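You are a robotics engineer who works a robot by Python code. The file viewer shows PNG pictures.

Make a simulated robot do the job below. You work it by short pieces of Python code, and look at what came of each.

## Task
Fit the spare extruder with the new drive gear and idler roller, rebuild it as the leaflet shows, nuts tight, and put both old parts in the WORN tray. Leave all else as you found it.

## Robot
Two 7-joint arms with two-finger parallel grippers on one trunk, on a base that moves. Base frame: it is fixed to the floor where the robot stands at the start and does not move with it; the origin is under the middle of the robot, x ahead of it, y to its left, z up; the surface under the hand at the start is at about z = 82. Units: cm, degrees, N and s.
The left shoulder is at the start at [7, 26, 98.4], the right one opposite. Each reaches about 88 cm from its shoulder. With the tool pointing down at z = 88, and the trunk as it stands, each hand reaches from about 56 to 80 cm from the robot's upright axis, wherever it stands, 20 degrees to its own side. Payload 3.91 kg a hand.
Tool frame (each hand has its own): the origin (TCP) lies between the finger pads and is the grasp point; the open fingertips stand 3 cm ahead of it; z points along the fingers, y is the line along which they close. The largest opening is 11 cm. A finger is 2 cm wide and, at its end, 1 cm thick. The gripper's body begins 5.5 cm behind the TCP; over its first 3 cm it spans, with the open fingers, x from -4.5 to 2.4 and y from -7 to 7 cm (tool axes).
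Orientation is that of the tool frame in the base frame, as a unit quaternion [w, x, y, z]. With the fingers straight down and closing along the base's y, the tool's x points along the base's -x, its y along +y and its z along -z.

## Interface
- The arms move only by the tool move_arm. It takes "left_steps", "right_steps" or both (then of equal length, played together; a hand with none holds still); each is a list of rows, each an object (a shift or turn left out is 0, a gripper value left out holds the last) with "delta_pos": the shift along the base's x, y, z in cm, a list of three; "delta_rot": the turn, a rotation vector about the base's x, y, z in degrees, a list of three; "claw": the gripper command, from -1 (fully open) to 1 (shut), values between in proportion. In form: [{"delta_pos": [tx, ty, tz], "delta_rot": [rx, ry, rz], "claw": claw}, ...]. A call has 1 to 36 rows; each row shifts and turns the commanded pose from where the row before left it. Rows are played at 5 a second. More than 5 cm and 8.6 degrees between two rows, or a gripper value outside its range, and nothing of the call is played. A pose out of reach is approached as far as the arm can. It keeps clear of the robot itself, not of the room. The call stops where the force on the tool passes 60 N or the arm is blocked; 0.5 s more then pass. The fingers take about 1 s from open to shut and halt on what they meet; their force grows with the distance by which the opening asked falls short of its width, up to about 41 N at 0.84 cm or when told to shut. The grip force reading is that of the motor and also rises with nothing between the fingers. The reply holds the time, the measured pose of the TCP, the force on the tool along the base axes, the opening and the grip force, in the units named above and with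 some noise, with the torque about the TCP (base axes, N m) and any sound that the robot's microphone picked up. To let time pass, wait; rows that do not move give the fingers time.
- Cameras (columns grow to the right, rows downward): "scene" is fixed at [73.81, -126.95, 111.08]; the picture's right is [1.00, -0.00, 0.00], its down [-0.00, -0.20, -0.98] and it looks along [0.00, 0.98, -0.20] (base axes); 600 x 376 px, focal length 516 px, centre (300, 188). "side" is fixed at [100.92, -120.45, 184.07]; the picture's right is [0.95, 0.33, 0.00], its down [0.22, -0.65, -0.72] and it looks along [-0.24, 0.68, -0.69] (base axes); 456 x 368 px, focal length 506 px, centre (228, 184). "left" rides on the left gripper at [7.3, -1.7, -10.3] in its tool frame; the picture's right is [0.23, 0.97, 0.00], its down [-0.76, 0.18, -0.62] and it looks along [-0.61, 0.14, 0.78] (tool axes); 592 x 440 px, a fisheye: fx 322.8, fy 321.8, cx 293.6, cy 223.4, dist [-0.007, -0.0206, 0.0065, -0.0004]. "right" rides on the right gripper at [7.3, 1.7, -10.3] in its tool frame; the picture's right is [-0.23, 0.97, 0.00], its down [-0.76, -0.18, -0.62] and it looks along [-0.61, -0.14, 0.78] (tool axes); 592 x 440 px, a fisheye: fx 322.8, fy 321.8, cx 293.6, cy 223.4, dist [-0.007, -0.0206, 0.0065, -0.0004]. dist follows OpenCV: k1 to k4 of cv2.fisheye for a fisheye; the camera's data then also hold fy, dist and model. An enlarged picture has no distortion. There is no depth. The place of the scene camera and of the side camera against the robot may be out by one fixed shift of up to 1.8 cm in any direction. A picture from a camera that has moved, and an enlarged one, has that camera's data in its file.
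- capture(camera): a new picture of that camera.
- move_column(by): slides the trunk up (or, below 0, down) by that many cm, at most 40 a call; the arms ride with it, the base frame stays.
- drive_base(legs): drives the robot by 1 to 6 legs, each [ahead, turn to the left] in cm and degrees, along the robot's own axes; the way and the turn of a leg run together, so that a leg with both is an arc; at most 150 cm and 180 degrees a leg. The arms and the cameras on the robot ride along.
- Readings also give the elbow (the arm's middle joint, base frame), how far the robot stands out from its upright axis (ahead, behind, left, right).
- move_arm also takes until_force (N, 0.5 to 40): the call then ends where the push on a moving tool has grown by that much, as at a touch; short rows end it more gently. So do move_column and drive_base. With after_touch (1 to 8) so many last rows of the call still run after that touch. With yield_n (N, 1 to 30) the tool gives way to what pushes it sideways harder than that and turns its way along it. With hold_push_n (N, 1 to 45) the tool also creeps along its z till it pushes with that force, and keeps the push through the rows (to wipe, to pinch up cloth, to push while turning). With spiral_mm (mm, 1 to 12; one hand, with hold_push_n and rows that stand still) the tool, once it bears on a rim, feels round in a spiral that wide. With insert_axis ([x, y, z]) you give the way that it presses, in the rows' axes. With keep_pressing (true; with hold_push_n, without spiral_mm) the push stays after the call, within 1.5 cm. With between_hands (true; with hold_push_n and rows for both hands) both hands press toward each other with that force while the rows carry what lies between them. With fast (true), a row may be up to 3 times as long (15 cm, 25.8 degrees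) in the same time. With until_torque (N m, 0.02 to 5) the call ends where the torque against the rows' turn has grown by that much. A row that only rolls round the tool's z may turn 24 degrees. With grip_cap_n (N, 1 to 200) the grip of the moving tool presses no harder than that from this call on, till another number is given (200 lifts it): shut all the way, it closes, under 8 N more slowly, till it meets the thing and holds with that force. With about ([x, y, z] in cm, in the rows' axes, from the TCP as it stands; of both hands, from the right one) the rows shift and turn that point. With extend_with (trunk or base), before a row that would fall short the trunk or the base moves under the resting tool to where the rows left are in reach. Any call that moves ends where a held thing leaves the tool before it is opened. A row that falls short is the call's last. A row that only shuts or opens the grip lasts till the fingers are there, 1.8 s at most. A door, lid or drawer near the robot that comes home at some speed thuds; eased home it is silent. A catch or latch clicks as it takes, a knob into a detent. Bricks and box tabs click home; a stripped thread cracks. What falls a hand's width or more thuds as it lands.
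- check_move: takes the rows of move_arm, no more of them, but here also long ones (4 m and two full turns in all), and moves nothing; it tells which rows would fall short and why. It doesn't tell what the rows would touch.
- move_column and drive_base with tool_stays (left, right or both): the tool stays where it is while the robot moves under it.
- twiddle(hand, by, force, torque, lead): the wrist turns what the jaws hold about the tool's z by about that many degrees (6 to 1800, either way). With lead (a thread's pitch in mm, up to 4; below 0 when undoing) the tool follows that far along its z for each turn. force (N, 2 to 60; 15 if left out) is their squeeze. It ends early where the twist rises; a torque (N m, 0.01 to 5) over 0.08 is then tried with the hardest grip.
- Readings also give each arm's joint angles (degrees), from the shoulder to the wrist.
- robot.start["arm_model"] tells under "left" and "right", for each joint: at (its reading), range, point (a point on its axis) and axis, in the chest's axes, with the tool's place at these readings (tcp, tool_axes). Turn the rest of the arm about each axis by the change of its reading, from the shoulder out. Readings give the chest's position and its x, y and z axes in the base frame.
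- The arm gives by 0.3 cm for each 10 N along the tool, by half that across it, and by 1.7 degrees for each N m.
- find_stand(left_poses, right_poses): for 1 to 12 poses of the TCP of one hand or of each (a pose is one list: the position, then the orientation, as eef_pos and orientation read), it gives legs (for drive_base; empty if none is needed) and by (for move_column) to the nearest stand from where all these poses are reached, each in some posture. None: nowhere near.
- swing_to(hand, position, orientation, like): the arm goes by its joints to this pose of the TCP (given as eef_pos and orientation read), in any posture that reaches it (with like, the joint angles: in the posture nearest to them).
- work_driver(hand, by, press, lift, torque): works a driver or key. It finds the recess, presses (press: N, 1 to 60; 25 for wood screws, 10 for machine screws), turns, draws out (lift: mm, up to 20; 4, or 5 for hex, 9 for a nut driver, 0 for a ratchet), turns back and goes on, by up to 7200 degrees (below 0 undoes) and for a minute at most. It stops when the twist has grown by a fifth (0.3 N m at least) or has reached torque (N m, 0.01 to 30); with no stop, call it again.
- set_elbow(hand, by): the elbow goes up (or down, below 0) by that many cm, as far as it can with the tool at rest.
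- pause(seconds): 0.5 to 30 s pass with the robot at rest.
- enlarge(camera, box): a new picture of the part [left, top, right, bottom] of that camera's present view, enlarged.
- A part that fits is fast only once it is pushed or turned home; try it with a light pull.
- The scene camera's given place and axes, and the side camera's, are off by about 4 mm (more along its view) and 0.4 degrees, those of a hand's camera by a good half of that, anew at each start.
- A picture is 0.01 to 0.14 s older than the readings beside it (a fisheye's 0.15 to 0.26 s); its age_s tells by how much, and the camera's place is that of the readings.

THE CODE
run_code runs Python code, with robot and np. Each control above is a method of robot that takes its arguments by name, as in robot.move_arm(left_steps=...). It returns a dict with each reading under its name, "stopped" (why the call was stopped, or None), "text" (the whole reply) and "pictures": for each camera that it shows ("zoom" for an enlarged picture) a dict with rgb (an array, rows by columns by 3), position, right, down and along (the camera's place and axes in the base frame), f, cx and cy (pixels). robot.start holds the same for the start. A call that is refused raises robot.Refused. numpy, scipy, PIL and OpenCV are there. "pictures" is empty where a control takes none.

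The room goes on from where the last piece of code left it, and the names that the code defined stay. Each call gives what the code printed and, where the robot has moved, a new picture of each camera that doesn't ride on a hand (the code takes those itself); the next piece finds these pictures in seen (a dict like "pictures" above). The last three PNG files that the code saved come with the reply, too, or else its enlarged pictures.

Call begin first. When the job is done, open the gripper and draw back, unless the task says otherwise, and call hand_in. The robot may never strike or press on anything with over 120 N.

Request:
begin()

```text
The code runs in /workdir/runs/start0.
time_s: 0.0
left_eef_pos: [45.07, -7.42, 107.01]
left_orientation: [0.0, 0.0, 1.0, 0.0]
left_ft_force: [-0.6, 0.1, -0.1]
left_wrist_torque: [0.02, -0.01, -0.01]
left_width: 10.99
left_gripper_force: 0.0
left_joint angles: [155.9, -16.2, -130.9, 75.2, -32.8, 74.9, -161.3]
left_elbow: [23.6, 13.0, 130.19]
right_eef_pos: [40.23, -42.88, 106.93]
right_orientation: [0.0, -0.001, 1.0, -0.001]
right_ft_force: [0.0, -0.1, -0.2]
right_wrist_torque: [-0.01, -0.01, 0.02]
right_width: 11.02
right_gripper_force: 0.0
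right_joint angles: [-8.9, 146.7, 23.0, 100.8, -81.2, 55.5, 122.5]
right_elbow: [14.73, -45.86, 129.73]
trunk travel left (down, up): [-49.4, 44.6]
robot x, y, heading: [-0.11, 0.26, -0.2]
stands out: [50.0, 28.4, 33.0, 53.9]
chest position: [-0.0, -0.02, 98.34]
chest axes: [[1.0, 0.0, -0.0001], [0.0, 1.0, 0.0002], [0.0001, -0.0002, 1.0]]
at 0 s; pictures: scene, side
```

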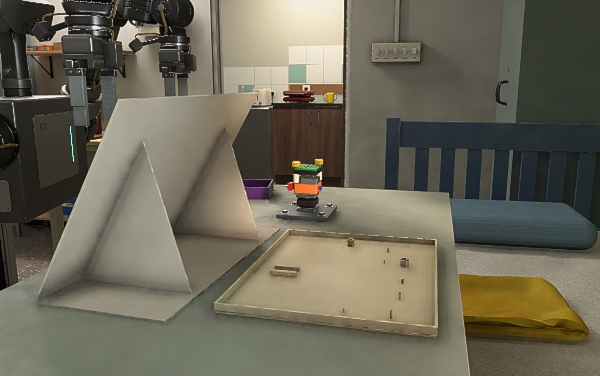

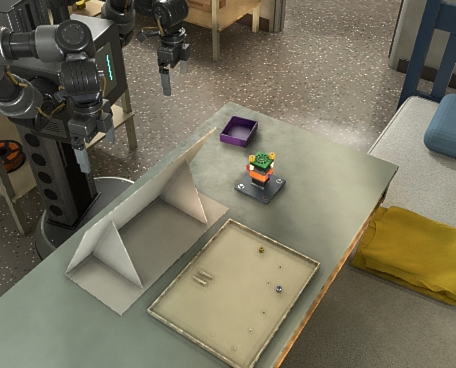

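```python
from PIL import Image
import cv2, json
def save(p,name,scale=1):
    im=Image.fromarray(np.asarray(p['rgb']).astype(np.uint8))
    if scale!=1: im=im.resize((int(im.width*scale),int(im.height*scale)),Image.LANCZOS)
    im.save(name)
print(robot.start.keys())
for k,v in robot.start.items():
    if k not in('pictures','text'): print(k,v)
l=robot.capture(camera='left'); r=robot.capture(camera='right')
save(l['pictures']['left'],'l.png',1.5); save(r['pictures']['right'],'r.png',1.5)
print({k:v for k,v in l['pictures']['left'].items() if k!='rgb'})
z=robot.enlarge(camera='scene',box=[260,140,360,230])
save(z['pictures']['zoom'],'z.png')
print({k:v for k,v in z['pictures']['zoom'].items() if k!='rgb'}, z['pictures']['zoom']['rgb'].shape)
```

```text
dict_keys(['stopped', 'text', 'time_s', 'left_eef_pos', 'left_orientation', 'left_ft_force', 'left_wrist_torque', 'left_width', 'left_gripper_force', 'left_joint angles', 'left_elbow', 'right_eef_pos', 'right_orientation', 'right_ft_force', 'right_wrist_torque', 'right_width', 'right_gripper_force', 'right_joint angles', 'right_elbow', 'trunk travel left (down, up)', 'robot x, y, heading', 'stands out', 'chest position', 'chest axes', 'pictures', 'arm_model'])
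stopped None
time_s 0.0
left_eef_pos [45.07, -7.42, 107.01]
left_orientation [0.0, 0.0, 1.0, 0.0]
left_ft_force [-0.6, 0.1, -0.1]
left_wrist_torque [0.02, -0.01, -0.01]
left_width 10.99
left_gripper_force 0.0
left_joint angles [155.9, -16.2, -130.9, 75.2, -32.8, 74.9, -161.3]
left_elbow [23.6, 13.0, 130.19]
right_eef_pos [40.23, -42.88, 106.93]
right_orientation [0.0, -0.001, 1.0, -0.001]
right_ft_force [0.0, -0.1, -0.2]
right_wrist_torque [-0.01, -0.01, 0.02]
right_width 11.02
right_gripper_force 0.0
right_joint angles [-8.9, 146.7, 23.0, 100.8, -81.2, 55.5, 122.5]
right_elbow [14.73, -45.86, 129.73]
trunk travel left (down, up) [-49.4, 44.6]
robot x, y, heading [-0.11, 0.26, -0.2]
stands out [50.0, 28.4, 33.0, 53.9]
chest position [-0.0, -0.02, 98.34]
chest axes [[1.0, 0.0, -0.0001], [0.0, 1.0, 0.0002], [0.0001, -0.0002, 1.0]]
arm_model {'left': {'at': [155.89, -16.16, -130.93, 75.19, -32.8, 74.86, -161.31], 'range': [[-66.0, 170.0], [-23.0, 147.0], [-147.0, 147.0], [2.0, 144.0], [-84.0, 84.0], [-115.0, 115.0], [-172.0, 172.0]], 'point': [[6.99, 18.8, 0.0], [6.99, 26.04, 0.0], [11.44, 22.88, 9.96], [23.42, 13.26, 31.76], [38.0, -4.93, 29.65], [45.09, -7.32, 27.62], [45.09, -7.32, 22.12]], 'axis': [[0.0, -1.0, 0.0002], [-0.9128, 0.0001, 0.4083], [-0.3922, 0.2781, -0.8768], [0.7641, 0.6293, -0.1422], [-0.2482, 0.0833, -0.9651], [0.3197, 0.9475, -0.0004], [0.0008, 0.0002, 1.0]], 'slides': [False, False, False, False, False, False, False], 'tcp': [45.08, -7.32, 8.62], 'tool_axes': [[-1.0, -0.0007, 0.0008], [-0.0007, 1.0, -0.0002], [-0.0008, -0.0002, -1.0]]}, 'right': {'at': [-8.94, 146.68, 23.02, 100.81, -81.18, 55.46, 122.48], 'range': [[-66.0, 170.0], [-23.0, 147.0], [-147.0, 147.0], [2.0, 144.0], [-84.0, 84.0], [-115.0, 115.0], [-172.0, 172.0]], 'point': [[6.99, -18.76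, 0.01], [6.99, -25.99, 0.01], [8.46, -32.23, 9.39], [14.82, -45.76, 31.47], [36.68, -37.4, 32.01], [40.11, -42.79, 27.61], [40.11, -42.79, 22.11]], 'axis': [[0.0, -1.0, 0.0002], [-0.9879, 0.0, 0.1552], [0.1297, -0.5492, 0.8256], [-0.3078, 0.7692, 0.56], [0.3043, -0.4781, 0.8239], [0.8437, 0.5369, 0.0], [0.0002, -0.0002, -1.0]], 'slides': [False, False, False, False, False, False, False], 'tcp': [40.12, -42.8, 8.61], 'tool_axes': [[-1.0, 0.0001, -0.0002], [0.0001, 1.0, -0.0002], [0.0002, -0.0002, -1.0]]}}
{'position': array([ 37.62,  -8.98, 117.45]), 'right': array([-0.227 ,  0.9739,  0.0011]), 'down': array([0.7627, 0.1772, 0.622 ]), 'along': array([ 0.6056,  0.142 , -0.783 ]), 'f': 322.8, 'cx': 293.6, 'cy': 223.4, 'fy': 321.8, 'dist': array([-0.007 , -0.0206,  0.0065, -0.0004]), 'model': 'fisheye', 'age_s': 0.224}
{'position': array([  73.81, -126.95,  111.08]), 'right': array([ 1.   , -0.001,  0.   ]), 'down': array([-2.000e-04, -2.037e-01, -9.790e-01]), 'along': array([ 0.001 ,  0.979 , -0.2037]), 'f': 2157.9, 'cx': 258.2, 'cy': 200.5, 'age_s': 0.108} (376, 600, 3)
at 0 s; pictures: l.png, r.png, z.png
```

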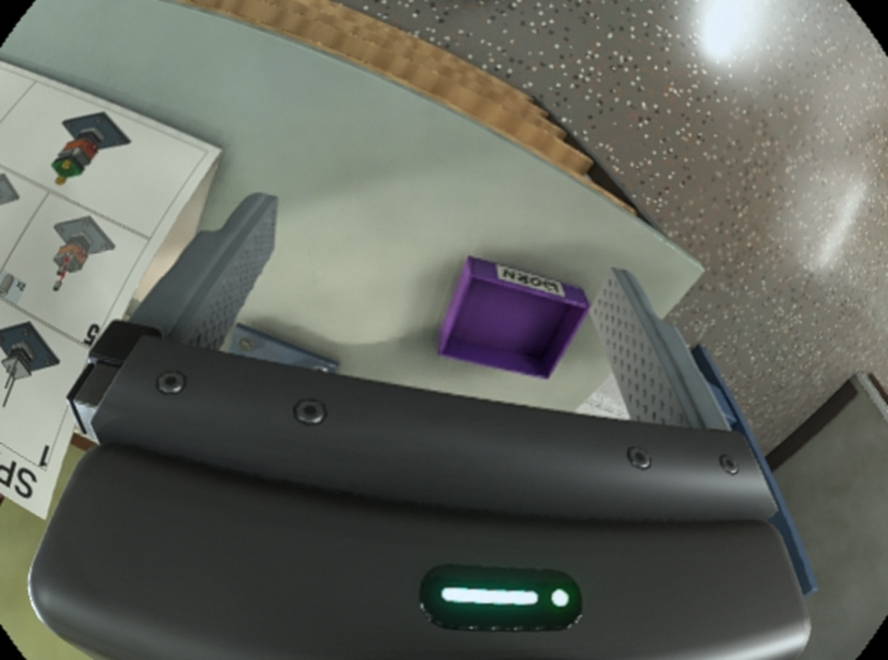

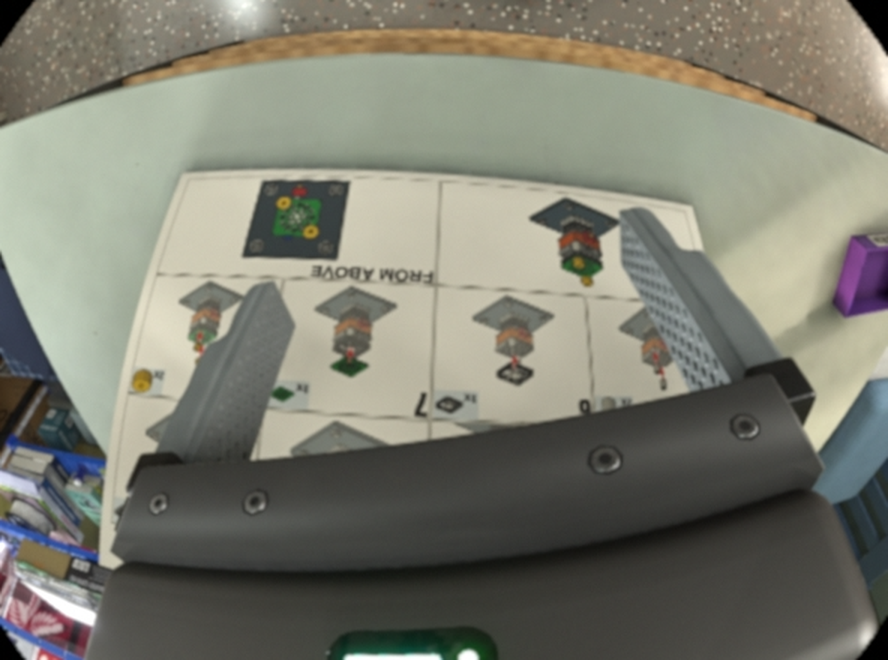

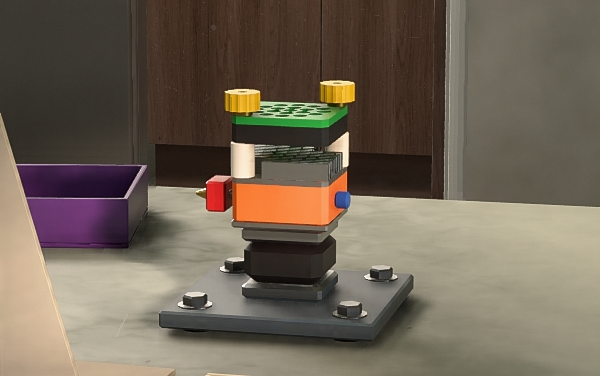

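```python
from scipy.spatial.transform import Rotation as R
def q2R(q): return R.from_quat([q[1],q[2],q[3],q[0]])
def R2q(r):
    x,y,z,w=r.as_quat(); return [w,x,y,z]
S={'last':robot.start}
def upd(r):
    if 'left_eef_pos' in r: S['last']=r
    return r
def pose(h):
    r=S['last']; return np.array(r[h+'_eef_pos'],float), q2R(r[h+'_orientation'])
def brief(r,h=None):
    hs=[h] if h else ['left','right']
    for h in hs:
        print(h,'pos',r[h+'_eef_pos'],'q',r[h+'_orientation'],'F',r[h+'_ft_force'],'T',r[h+'_wrist_torque'],'w',r[h+'_width'],'gf',r[h+'_gripper_force'],'| stop',r['stopped'],'t',r['time_s'])
def zoom(cam,box,name=None,rot=False):
    z=robot.enlarge(camera=cam,box=[int(b) for b in box]); p=z['pictures']['zoom']
    if name:
        im=Image.fromarray(p['rgb'].astype(np.uint8))
        if rot: im=im.rotate(180)
        im.save(name)
    return p
p=zoom('right',[150,100,300,200],'a.png',True)
p=zoom('side',[140,210,330,368],'b.png')
p=zoom('side',[210,110,310,210],'c.png')
```

```text
at 0 s; pictures: a.png, b.png, c.png
```

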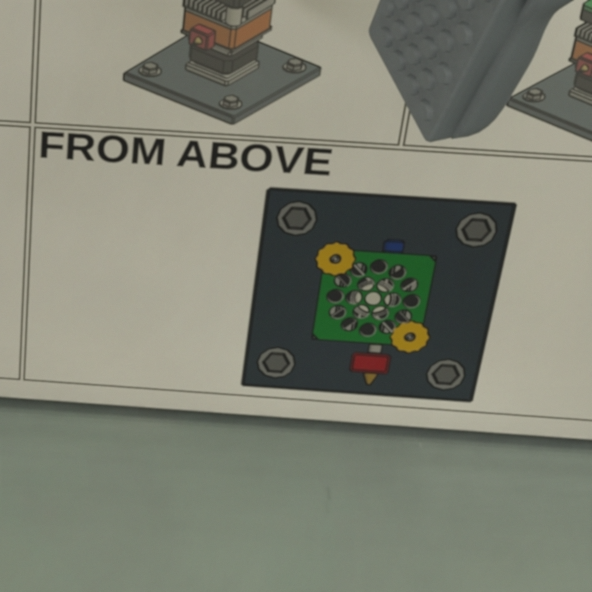

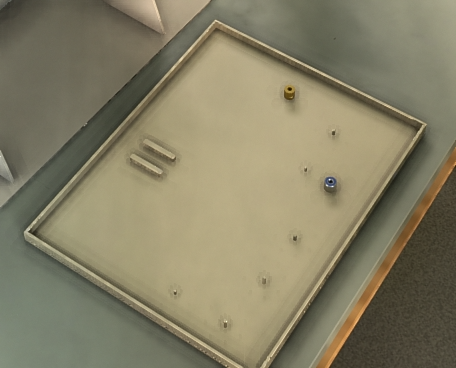

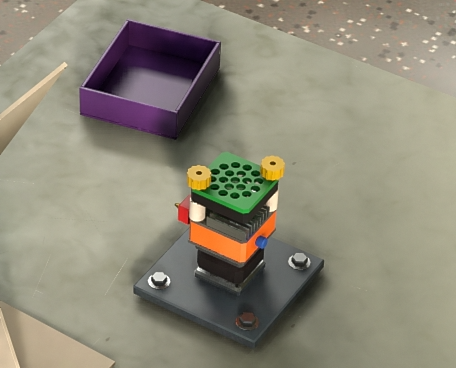

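```python
RD=q2R([0,0,1,0])
CMD={}   # commanded pose estimate
def rows_to(p0,r0,p1,r1,step=4.0,ang=7.5,claw=None,nmin=1):
    d=np.array(p1,float)-p0; rv=np.degrees((r1*r0.inv()).as_rotvec())
    n=max(nmin,int(np.ceil(np.linalg.norm(d)/step)),int(np.ceil(np.linalg.norm(rv)/ang)))
    rows=[]
    for i in range(n):
        row={'delta_pos':[float(x) for x in d/n],'delta_rot':[float(x) for x in rv/n]}
        if claw is not None: row['claw']=float(claw)
        rows.append(row)
    return rows
def mv(h,rows,**kw):
    r=None
    for i in range(0,len(rows),36):
        r=upd(robot.move_arm(**{h+'_steps':rows[i:i+36]},**kw))
        if r['stopped']: print('STOP:',r['stopped']); break
    return r
def goto(h,p1=None,r1=None,step=4.0,ang=7.5,claw=None,check=False,quiet=False,**kw):
    p0,r0=pose(h)
    if p1 is None: p1=p0
    if r1 is None: r1=r0
    rows=rows_to(p0,r0,p1,r1,step,ang,claw)
    if check:
        c=robot.check_move(**{h+'_steps':rows[:36]}); print(c['text']); return c
    r=mv(h,rows,**kw)
    if not quiet: brief(r,h)
    return r
def Rx(a): return R.from_euler('x',a,degrees=True)
def Ry(a): return R.from_euler('y',a,degrees=True)
def Rz(a): return R.from_euler('z',a,degrees=True)
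c=goto('right',[33,-45,112],Ry(-35)*RD,check=True)
print(c.keys())
```

```text
every row is in reach
dict_keys(['stopped', 'text', 'every row is in reach', 'pictures'])
at 0 s; pictures: scene, side
```

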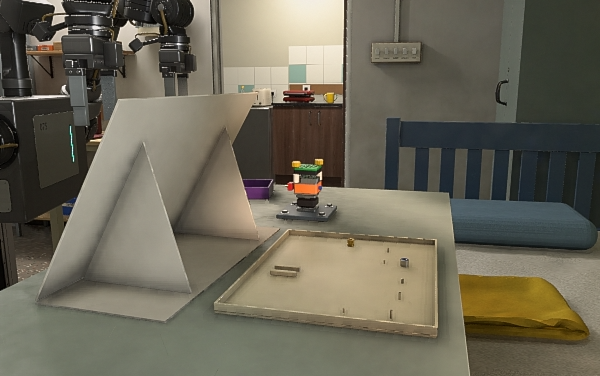

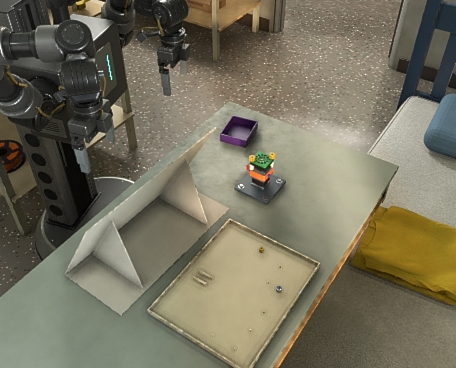

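```python
r=goto('right',[33,-45,112],Ry(-35)*RD)
def cap(cam,name=None,scale=1.5,rot=False):
    r=upd(robot.capture(camera=cam)); p=r['pictures'][cam]
    if name:
        im=Image.fromarray(p['rgb'].astype(np.uint8))
        im=im.resize((int(im.width*scale),int(im.height*scale)),Image.LANCZOS)
        if rot: im=im.rotate(180)
        im.save(name)
    return p
pr=cap('right','a.png',1.5)
```

```text
right pos [32.75, -44.97, 111.92] q [0.303, 0.0, 0.953, 0.003] F [0.5, -0.8, -0.4] T [0.02, 0.05, -0.02] w 11.02 gf 0.2 | stop None t 1.5
at 2 s; pictures: scene, side, a.png
```

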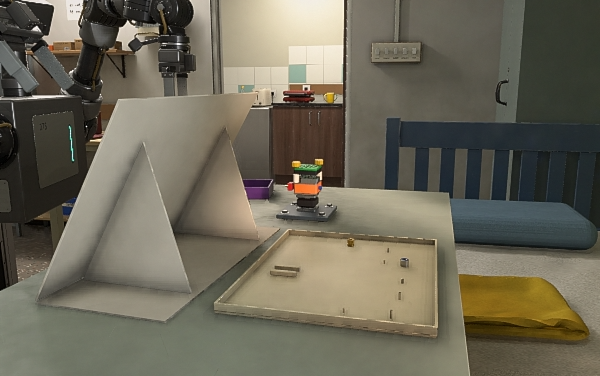

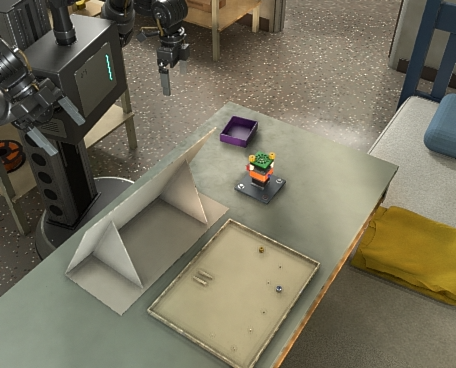

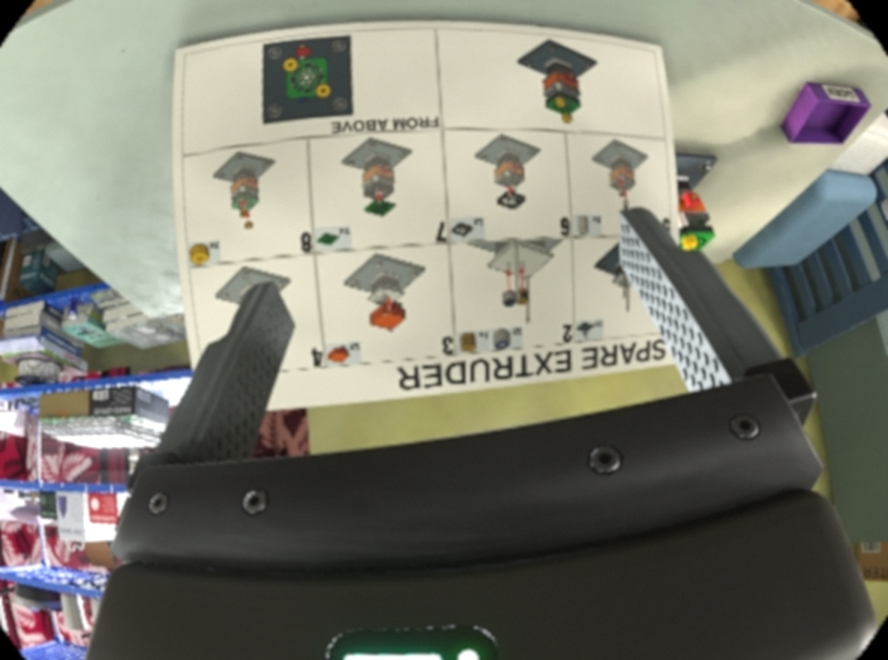

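```python
r=goto('right',[35,-45,117],Ry(-52)*RD)
pr=cap('right','a.png',1.5)
```

```text
right pos [35.0, -45.14, 117.18] q [0.436, 0.001, 0.9, 0.0] F [-1.2, -0.6, 0.3] T [0.01, 0.02, 0.0] w 11.02 gf 0.1 | stop None t 2.6
at 3 s; pictures: scene, side, a.png
```

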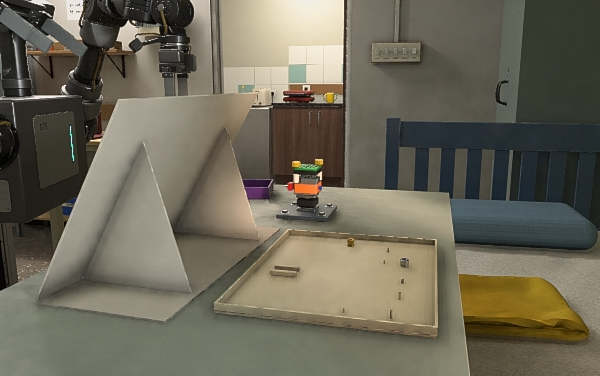

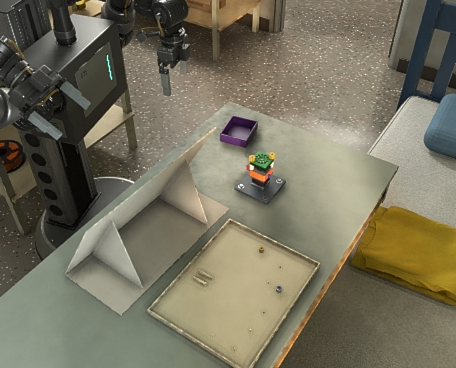

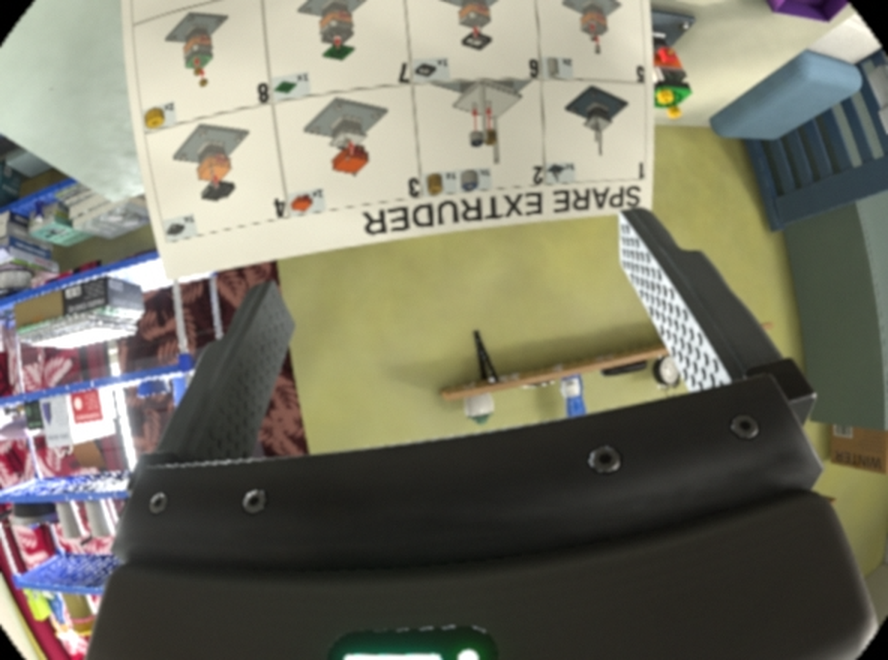

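```python
zoom('right',[355,45,440,130],'a.png',True)
zoom('right',[275,45,365,135],'b.png',True)
zoom('right',[185,55,280,150],'c.png',True)
```

```text
at 3 s; pictures: a.png, b.png, c.png
```

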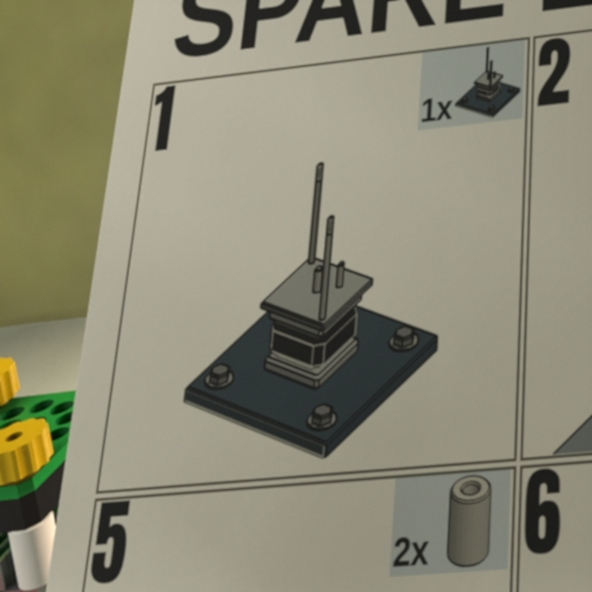

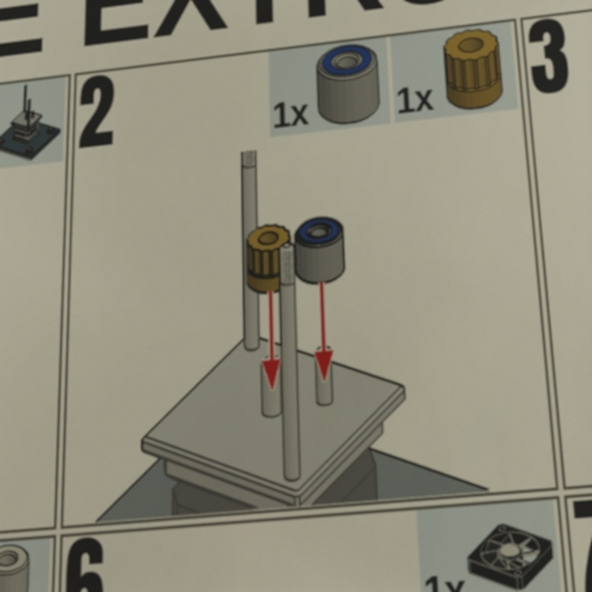

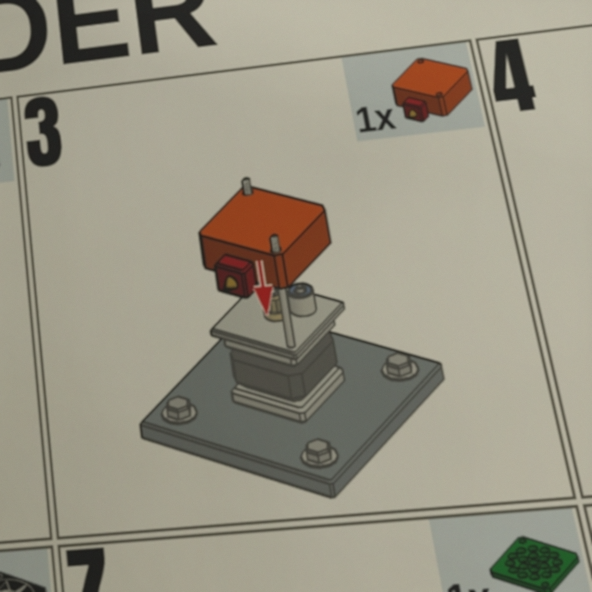

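```python
zoom('right',[95,70,190,165],'a.png',True)
r=goto('right',[35,-45,114],Ry(-42)*RD)
pr=cap('right','b.png',1.5)
```

```text
right pos [35.12, -44.97, 113.91] q [0.357, 0.001, 0.934, 0.0] F [0.0, -0.2, -0.1] T [0.01, -0.01, -0.03] w 11.02 gf 0.0 | stop None t 3.4
at 3 s; pictures: scene, side, a.png, b.png
```

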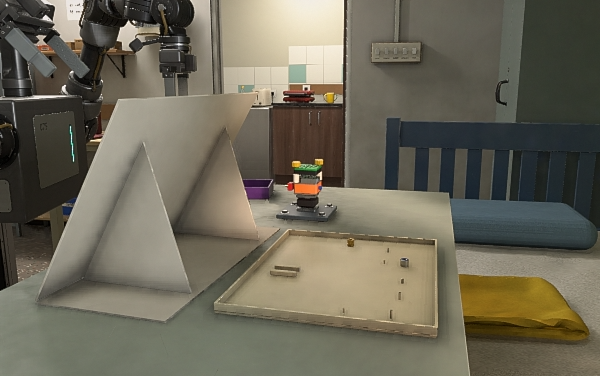

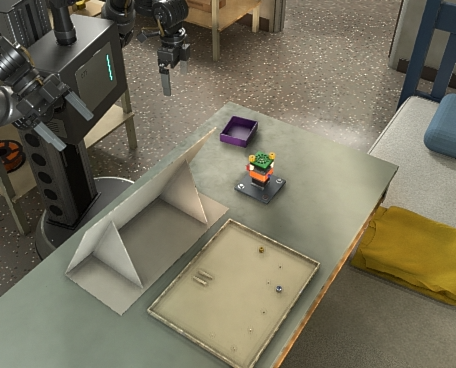

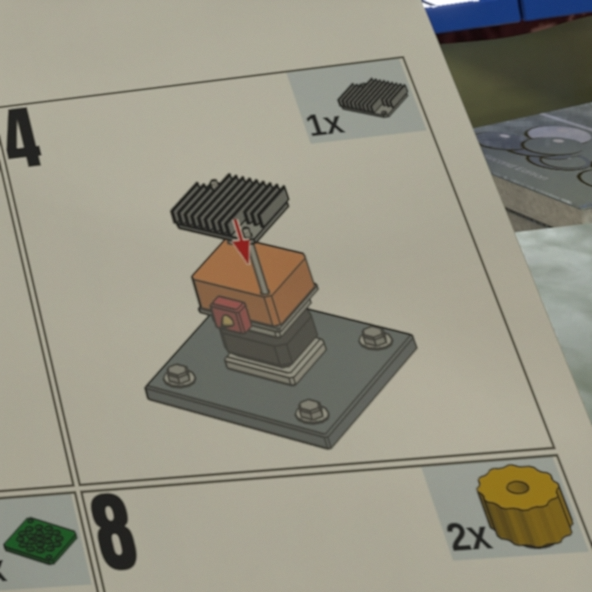

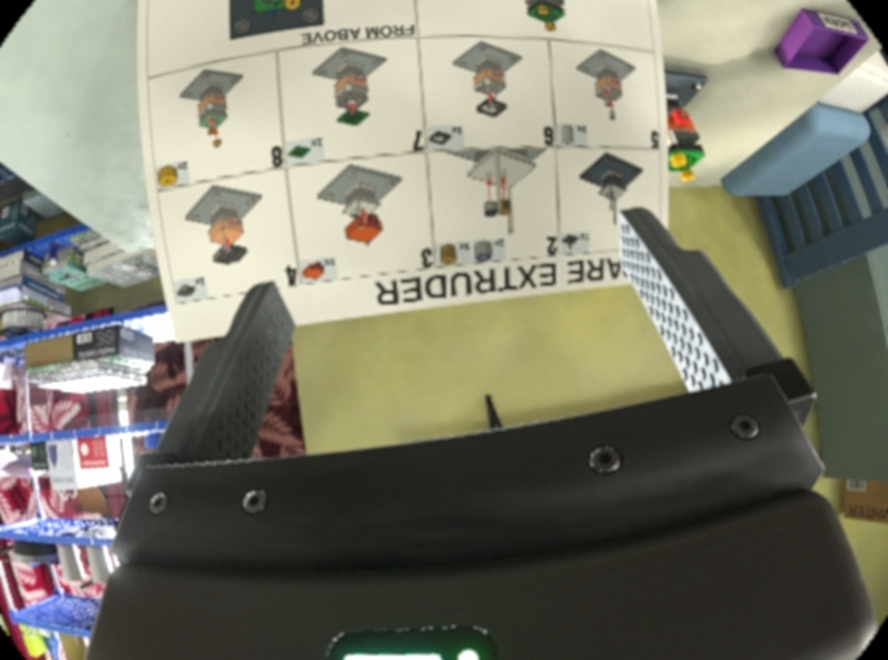

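```python
zoom('right',[365,22,445,102],'a.png',True)
zoom('right',[282,20,367,105],'b.png',True)
zoom('right',[188,22,280,114],'c.png',True)
```

```text
at 3 s; pictures: a.png, b.png, c.png
```

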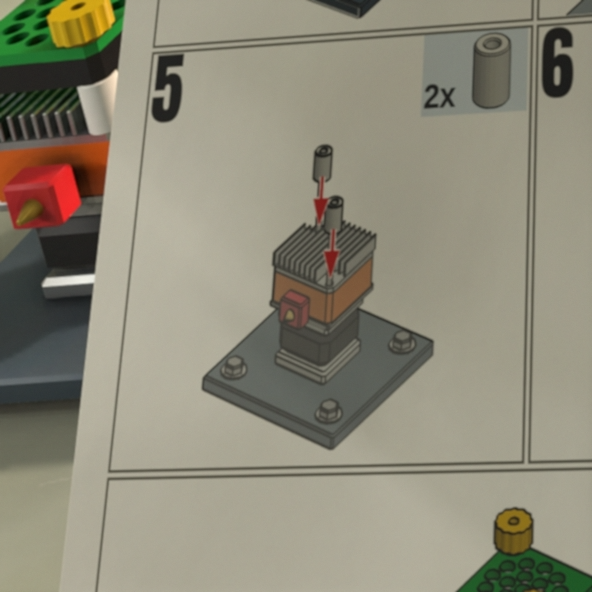

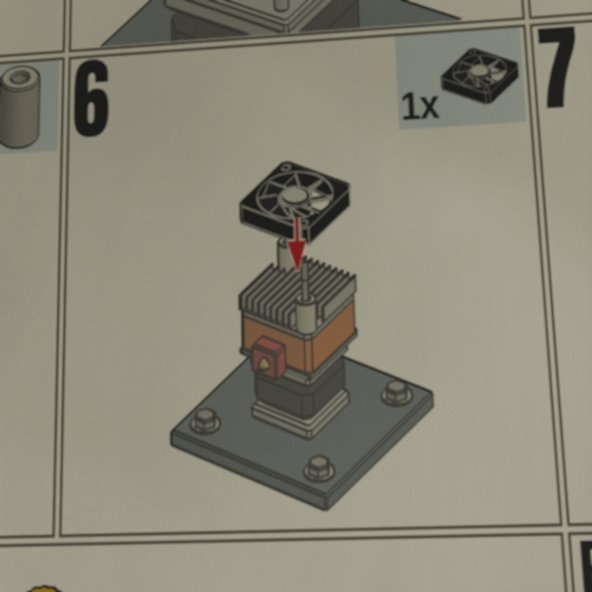

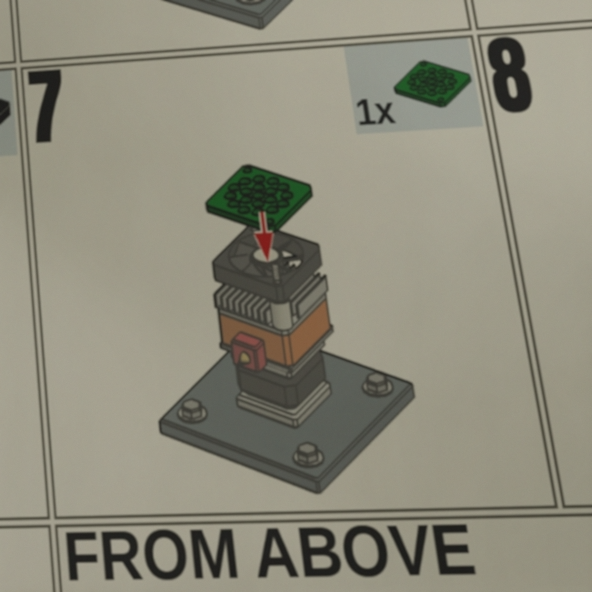

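```python
zoom('right',[98,38,190,130],'a.png',True)
r=goto('right',[35,-45,110],Ry(-25)*RD)
pr=cap('right','b.png',1.5)
```

```text
right pos [35.03, -44.9, 109.94] q [0.217, -0.001, 0.976, 0.0] F [0.4, 0.0, -0.1] T [0.02, -0.01, -0.03] w 11.02 gf 0.1 | stop None t 4.3
at 4 s; pictures: scene, side, a.png, b.png
```

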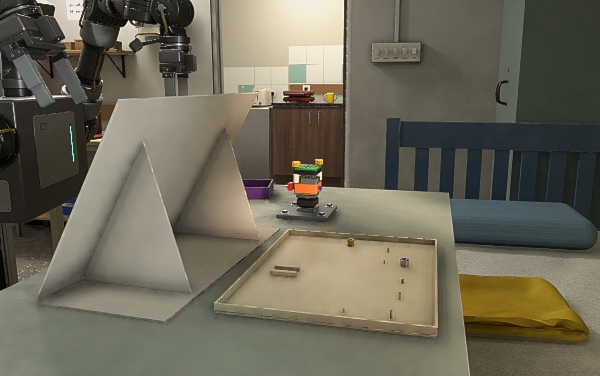

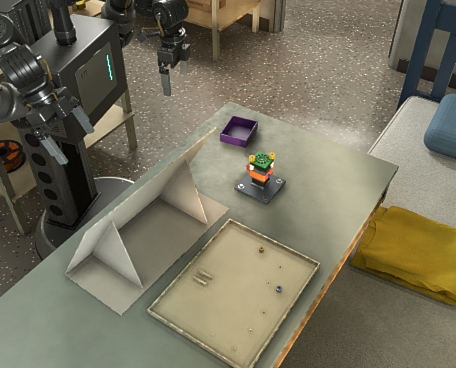

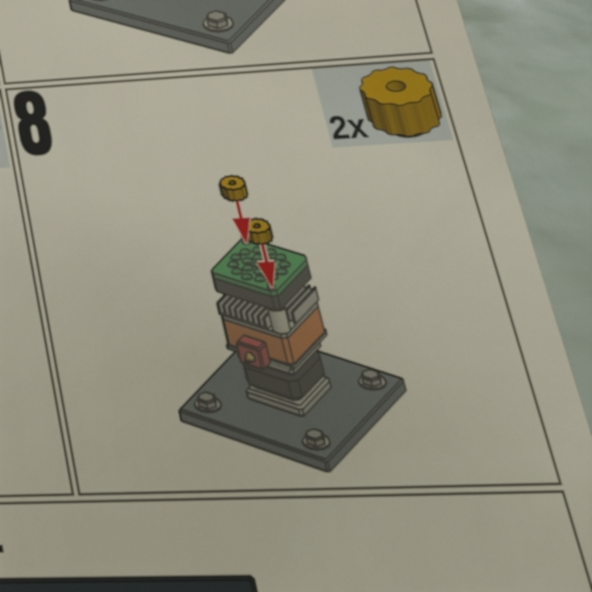

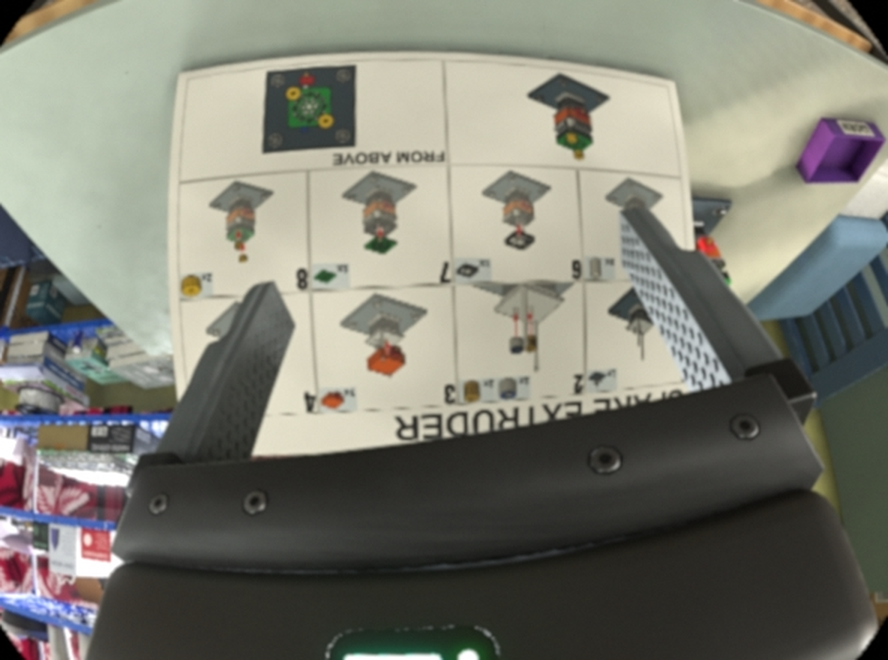

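```python
zoom('right',[345,42,415,112],'a.png',True)
zoom('right',[170,38,242,110],'b.png',True)
zoom('right',[305,195,380,270],'c.png',True)
```

```text
at 4 s; pictures: a.png, b.png, c.png
```

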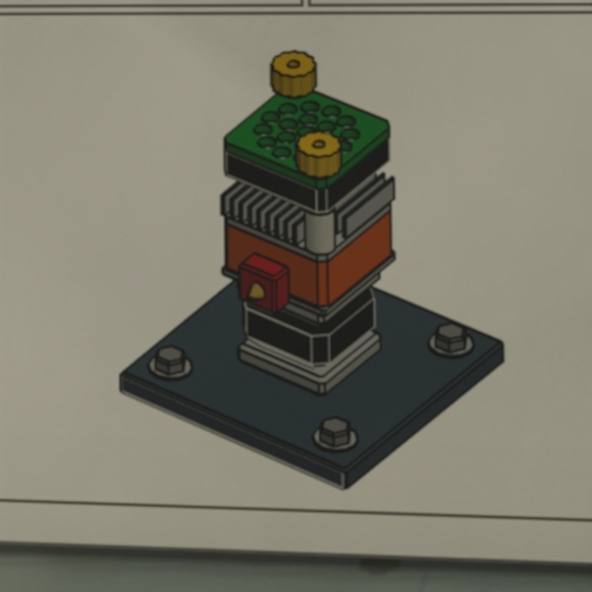

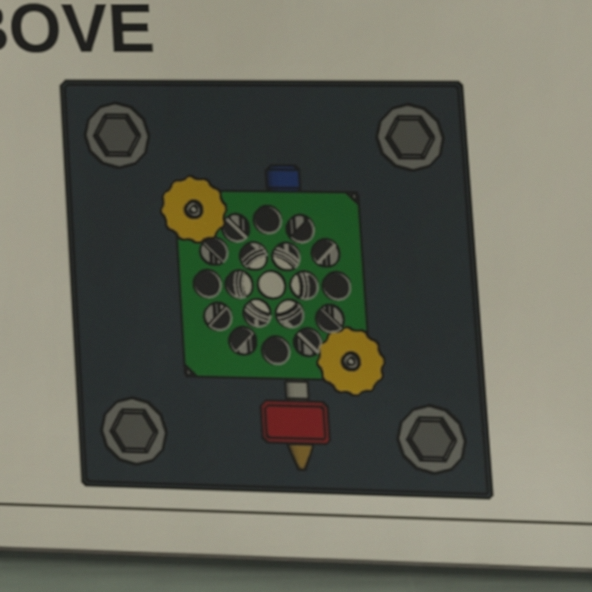

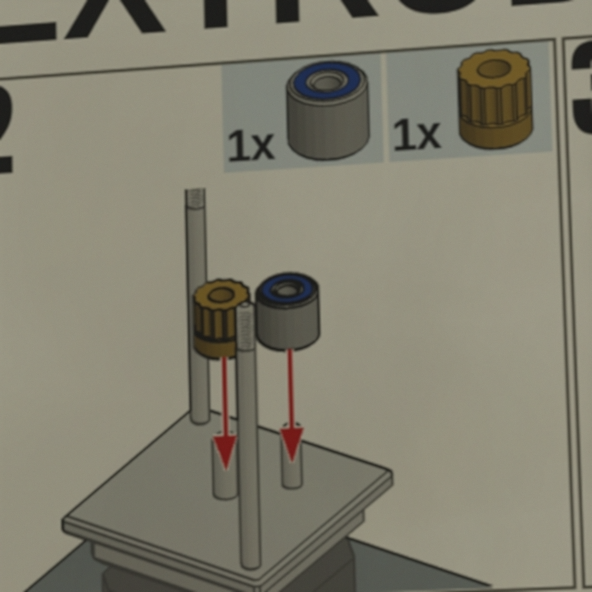

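```python
def ray(p,u,v):
    if p.get('model')=='fisheye':
        x=(u-p['cx'])/p['f']; y=(v-p['cy'])/p['fy']
        td=np.hypot(x,y); k=p['dist']; t=td
        for _ in range(20):
            t=t-(t*(1+k[0]*t**2+k[1]*t**4+k[2]*t**6+k[3]*t**8)-td)/(1+3*k[0]*t**2+5*k[1]*t**4+7*k[2]*t**6+9*k[3]*t**8)
        s=np.sin(t)/td if td>1e-9 else 1
        d=np.array([x*s,y*s,np.cos(t)])
    else:
        d=np.array([(u-p['cx'])/p['f'],(v-p['cy'])/p.get('fy',p['f']),1.0])
    w=d[0]*np.array(p['right'])+d[1]*np.array(p['down'])+d[2]*np.array(p['along'])
    return np.array(p['position'],float), w/np.linalg.norm(w)
def proj(p,X):
    d=np.array(X,float)-np.array(p['position'])
    x,y,z=d@np.array(p['right']),d@np.array(p['down']),d@np.array(p['along'])
    if p.get('model')=='fisheye':
        r=np.hypot(x,y); t=np.arctan2(r,z); k=p['dist']
        td=t*(1+k[0]*t**2+k[1]*t**4+k[2]*t**6+k[3]*t**8)
        return np.array([p['cx']+p['f']*td*x/r,p['cy']+p['fy']*td*y/r])
    return np.array([p['cx']+p['f']*x/z,p['cy']+p.get('fy',p['f'])*y/z])
def tri(obs):
    A=np.zeros((3,3));b=np.zeros(3);rs=[]
    for p,u,v in obs:
        o,d=ray(p,u,v);M=np.eye(3)-np.outer(d,d);A+=M;b+=M@o;rs.append((o,M))
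    X=np.linalg.solve(A,b)
    return X.round(2),[round(float(np.linalg.norm(M@(X-o))),2) for o,M in rs]
def onz(p,u,v,z):
    o,d=ray(p,u,v); return (o+d*(z-o[2])/d[2]).round(2)
sc=seen['scene']; sd=seen['side']
print('nutA',tri([(sc,296.5,162),(sd,251,157)]))
print('nutB',tri([(sc,319,160),(sd,272,155)]))
print('gear',tri([(sc,351,240),(sd,261.5,249)]))
print('idler',tri([(sc,404,259),(sd,279,288)]))
print('leaflet top',tri([(sc,257,93),(sd,216,127)]),tri([(sc,118,99),(sd,101,215)]))
print('leaflet foot',tri([(sc,37,301),(sd,66,272)]),tri([(sc,165,321),(sd,124,314)]),tri([(sc,279,229),(sd,230,208)]))
print('tray',tri([(sc,215,303),(sd,148,312)]),tri([(sc,288,230),(sd,230,219)]),tri([(sc,437,240),(sd,319,263)]))
print('worn',onz(sd,238,130,83))
for c in [(229,101),(398,164),(275,367)]: print(onz(sd,*c,82))
zs1=zoom('scene',[270,140,345,230],'a.png')
zs2=zoom('scene',[330,230,430,330],'b.png')
zs3=zoom('scene',[255,250,315,290],'c.png')
```

```text
nutA (array([ 72.96, -19.29,  94.36]), [0.24, 0.24])
nutB (array([ 77.96, -16.47,  94.3 ]), [0.07, 0.07])
gear (array([ 82.63, -40.89,  84.  ]), [0.15, 0.15])
idler (array([ 89.84, -50.94,  84.1 ]), [0.15, 0.15])
leaflet top (array([ 65.78, -27.42, 108.76]), [0.02, 0.02]) (array([ 52.51, -62.52, 108.53]), [1.01, 1.01])
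leaflet foot (array([ 38.46, -62.01,  82.07]), [0.04, 0.04]) (array([ 57.36, -67.97,  82.03]), [0.13, 0.13]) (array([ 69.76, -28.24,  82.23]), [0.02, 0.02])
tray (array([ 63.23, -66.69,  83.88]), [0.02, 0.02]) (array([ 71.58, -33.35,  83.55]), [0.07, 0.07]) (array([ 97.44, -40.66,  84.01]), [0.35, 0.35])
worn [61.13  5.22 83.  ]
[52.49 21.36 82.  ]
[112.26   6.24  82.  ]
[ 93.78 -69.06  82.  ]
at 4 s; pictures: a.png, b.png, c.png
```

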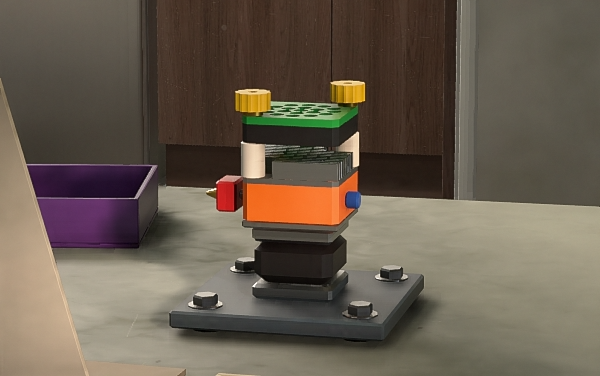

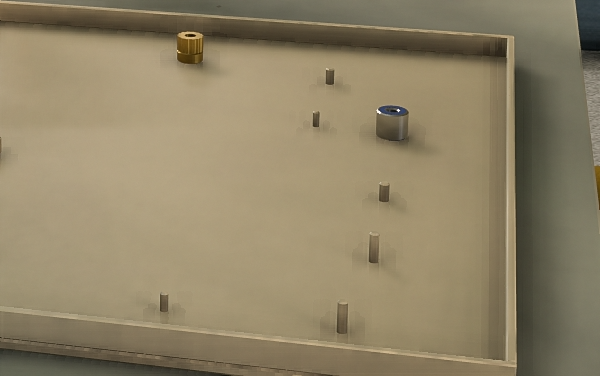

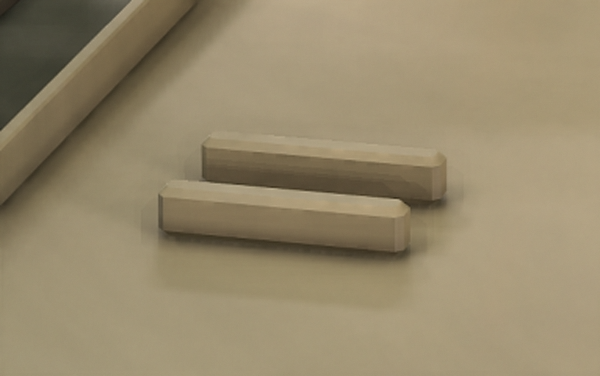

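```python
zoom('side',[0,0,230,290],'a.png')
zoom('scene',[100,0,240,110],'b.png')
zoom('side',[120,0,240,110],'c.png')
TH=np.radians(-15.3)
EX=np.array([np.cos(TH),np.sin(TH),0]);EY=np.array([-np.sin(TH),np.cos(TH),0]);EZ=np.array([0,0,1.])
def W(a,b,z): return a*EX+b*EY+z*EZ
def T(X): X=np.array(X,float); return np.array([X@EX,X@EY,X[2]]).round(2)
RT=Rz(np.degrees(TH))*RD
def P(X,r): return [float(x) for x in X]+[float(x) for x in R2q(r)]
for name,ps in [('ext',[P(W(77.6,2.2,97),RT),P(W(77.6,2.2,90),RT),P(W(77.6,2.2,108),RT)]),
                ('all',[P(W(77.6,2.2,97),RT),P(W(77.6,2.2,90),RT),P(W(77.6,2.2,108),RT),P(W(90.4,-18,86),RT),P(W(100,-26,86),RT)])]:
    for h in ['left','right']:
        print(name,h,robot.find_stand(**{h+'_poses':ps})['text'])
```

```text
ext left legs: [[0.0, -63.4], [16.77, 0.0], [0.0, 33.4]]
by: 20.0
ext right legs: [[15.0, 0.0]]
by: 20.0
all left legs: [[0.0, -76.0], [30.92, 0.0], [0.0, 16.0]]
by: 0.0
all right legs: [[15.0, 0.0], [0.0, 30.0]]
by: 0.0
at 4 s; pictures: scene, side, a.png, b.png, c.png
```

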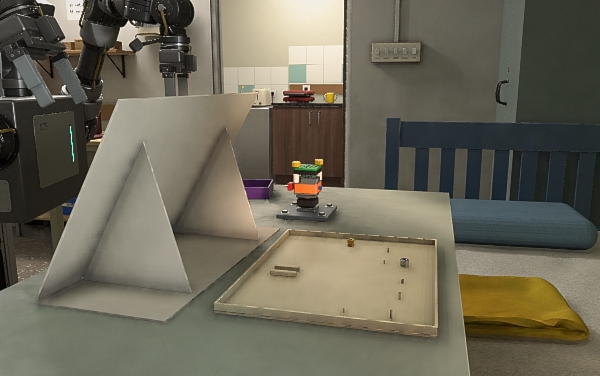

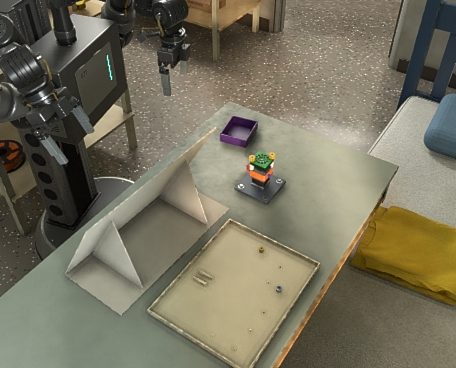

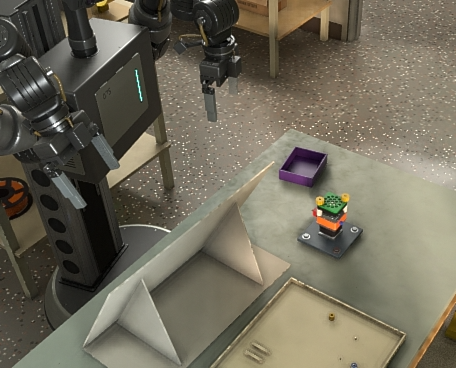

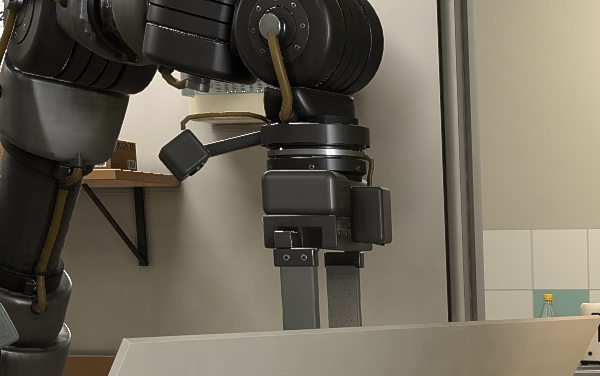

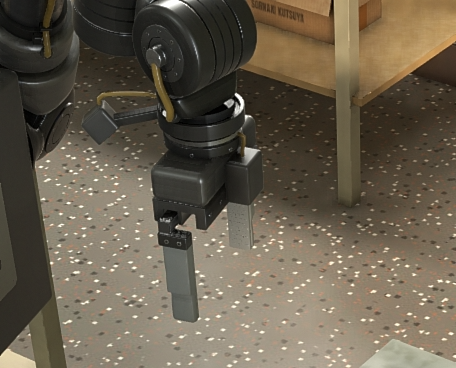

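```python
from scipy.optimize import least_squares
AM=robot.start['arm_model']
def fk(h,q):
    m=AM[h]; Rm=np.eye(3); t=np.zeros(3); pts=[]
    for i in range(7):
        p=np.array(m['point'][i]); a=np.array(m['axis'][i]); a=a/np.linalg.norm(a)
        pts.append(Rm@p+t)
        Ri=R.from_rotvec(a*np.radians(q[i]-m['at'][i])).as_matrix()
        t=Rm@(p-Ri@p)+t; Rm=Rm@Ri
    return Rm@np.array(m['tcp'])+t, Rm@np.array(m['tool_axes']).T, np.array(pts)
r=S['last']
p,Rm,pts=fk('right',r['right_joint angles']); print(p+np.array(r['chest position']),r['right_eef_pos'],R2q(R.from_matrix(Rm)),r['right_orientation'],r['right_joint angles'],r['chest position'])
def ik(h,p,rot,q0):
    rg=np.array(AM[h]['range']); mid=rg.mean(1); half=(rg[:,1]-rg[:,0])/2
    Rt=rot.as_matrix()
    def f(q):
        pp,Rm,_=fk(h,q)
        return np.r_[(pp-p)*3,R.from_matrix(Rm@Rt.T).as_rotvec()*100,((q-mid)/half)**3*1.0]
    s=least_squares(f,np.clip(q0,rg[:,0]+1,rg[:,1]-1),bounds=(rg[:,0],rg[:,1]),max_nfev=60)
    pp,Rm,pts=fk(h,s.x)
    return s.x,np.linalg.norm(pp-p),np.degrees(np.linalg.norm(R.from_matrix(Rm@Rt.T).as_rotvec())),pts
def test(h,ax,ay,hd,zc,targets,q0):
    Rc=Rz(np.degrees(TH)+hd); o=W(ax,ay,zc)
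    print(h,'stance',ax,ay,hd,zc)
    for n,X,rot in targets:
        q,e,ea,pts=ik(h,Rc.inv().apply(X-o),Rc.inv()*rot,q0)
        print('  ',n,q.round(0),round(e,1),round(ea,1),'elbow',T(Rc.apply(pts[3])+o).round(0))
tg=[('extlo',W(77.6,2.2,89),RT),('exthi',W(77.6,2.2,104),RT),('gear',W(90.4,-18,86),RT),('idler',W(100,-26,86),RT),('worn',W(57.7,21,88),RT),('lay',W(80,20,86),RT)]
q0=np.array([30,60,0,70,-30,50,60.])
for st in [(24,5,15,110),(24,5,15,120),(24,5,30,115),(24,-2,30,115)]:
    test('right',*st,tg,q0)
```

```text
[ 35.05304679 -44.8811067  109.84500517] [35.03, -44.9, 109.94] [np.float64(0.2160348144257224), np.float64(-0.0006423949361329741), np.float64(0.9763851627365071), np.float64(-0.0007485137235851146)] [0.217, -0.001, 0.976, 0.0] [18.6, 135.3, 17.6, 118.9, -70.5, 42.0, 136.3] [0.05, 0.0, 98.33]
right stance 24 5 15 110
   extlo [ 102.   23. -100.   94.  -84.   14.  172.] 2.9 4.6 elbow [ 75. -21. 117.]
   exthi [ 126.   19. -109.   92.  -84.   35.  172.] 1.8 2.7 elbow [ 69. -20. 131.]
   gear [ 109.   40. -124.   82.  -71.   18.  146.] 0.0 0.0 elbow [ 72. -32. 119.]
   idler [ 101.   27. -140.   35.  -70.   42.  116.] 0.0 0.0 elbow [ 75. -24. 115.]
   worn [  19.  -20.  -44.  104.    0. -115.   63.] 12.2 16.4 elbow [47. -1. 78.]
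   lay [  98.   -6. -101.   61.  -83.   13.  172.] 0.0 0.0 elbow [ 72.  -2. 115.]
right stance 24 5 15 120
   extlo [ 86.  24. -94.  93. -84.  -2. 172.] 1.9 3.0 elbow [ 75. -21. 117.]
   exthi [ 110.   22. -103.   94.  -84.   21.  172.] 2.9 4.5 elbow [ 73. -20. 132.]
   gear [  94.   40. -115.   76.  -69.    8.  142.] 0.0 0.0 elbow [ 73. -32. 121.]
   idler [  89.   25. -138.   28.  -62.   41.  119.] 0.0 0.0 elbow [ 75. -23. 117.]
   worn [  15.  -16.  -46.  102.    0. -115.   63.] 6.8 8.9 elbow [45. -3. 86.]
   lay [  56.  -23.   14.   36.  -84. -115.  110.] 2.0 0.9 elbow [ 64.   3. 103.]
right stance 24 5 30 115
   extlo [ 93.  49. -96. 107. -84.   5. 172.] 5.1 8.1 elbow [ 80. -23. 116.]
   exthi [ 127.   42. -116.  105.  -84.   31.  172.] 5.2 7.8 elbow [ 76. -21. 132.]
   gear [-53. 125.  20.  99. -50.  14. 156.] 0.0 0.0 elbow [ 75. -31. 126.]
   idler [ 102.   60. -122.   58.  -74.   17.  119.] 0.0 0.0 elbow [ 77. -31. 118.]
   worn [   9.   -6.  -37.  120.    0. -115.   67.] 10.4 15.8 elbow [47. -5. 78.]
   lay [ 89.  16. -96.  71. -84.   5. 172.] 3.4 4.7 elbow [ 79.  -2. 114.]
right stance 24 -2 30 115
   extlo [ 93.  36. -96.  95. -84.   7. 172.] 5.6 8.9 elbow [ 81. -22. 116.]
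   exthi [ 123.   29. -114.   93.  -84.   33.  172.] 5.6 8.6 elbow [ 77. -20. 133.]
   gear [ 105.   58. -120.   96.  -72.    6.  157.] 0.0 0.0 elbow [ 77. -37. 119.]
   idler [ 101.   55. -122.   63.  -73.   16.  129.] 0.0 0.0 elbow [ 78. -35. 118.]
   worn [  19.  -16.  -38.  103.    0. -115.   71.] 9.5 12.5 elbow [49. -3. 82.]
   lay [ 90.   4. -98.  57. -84.   6. 172.] 1.8 2.2 elbow [ 76.  -1. 115.]
at 4 s; pictures: none, as the robot has not moved
```

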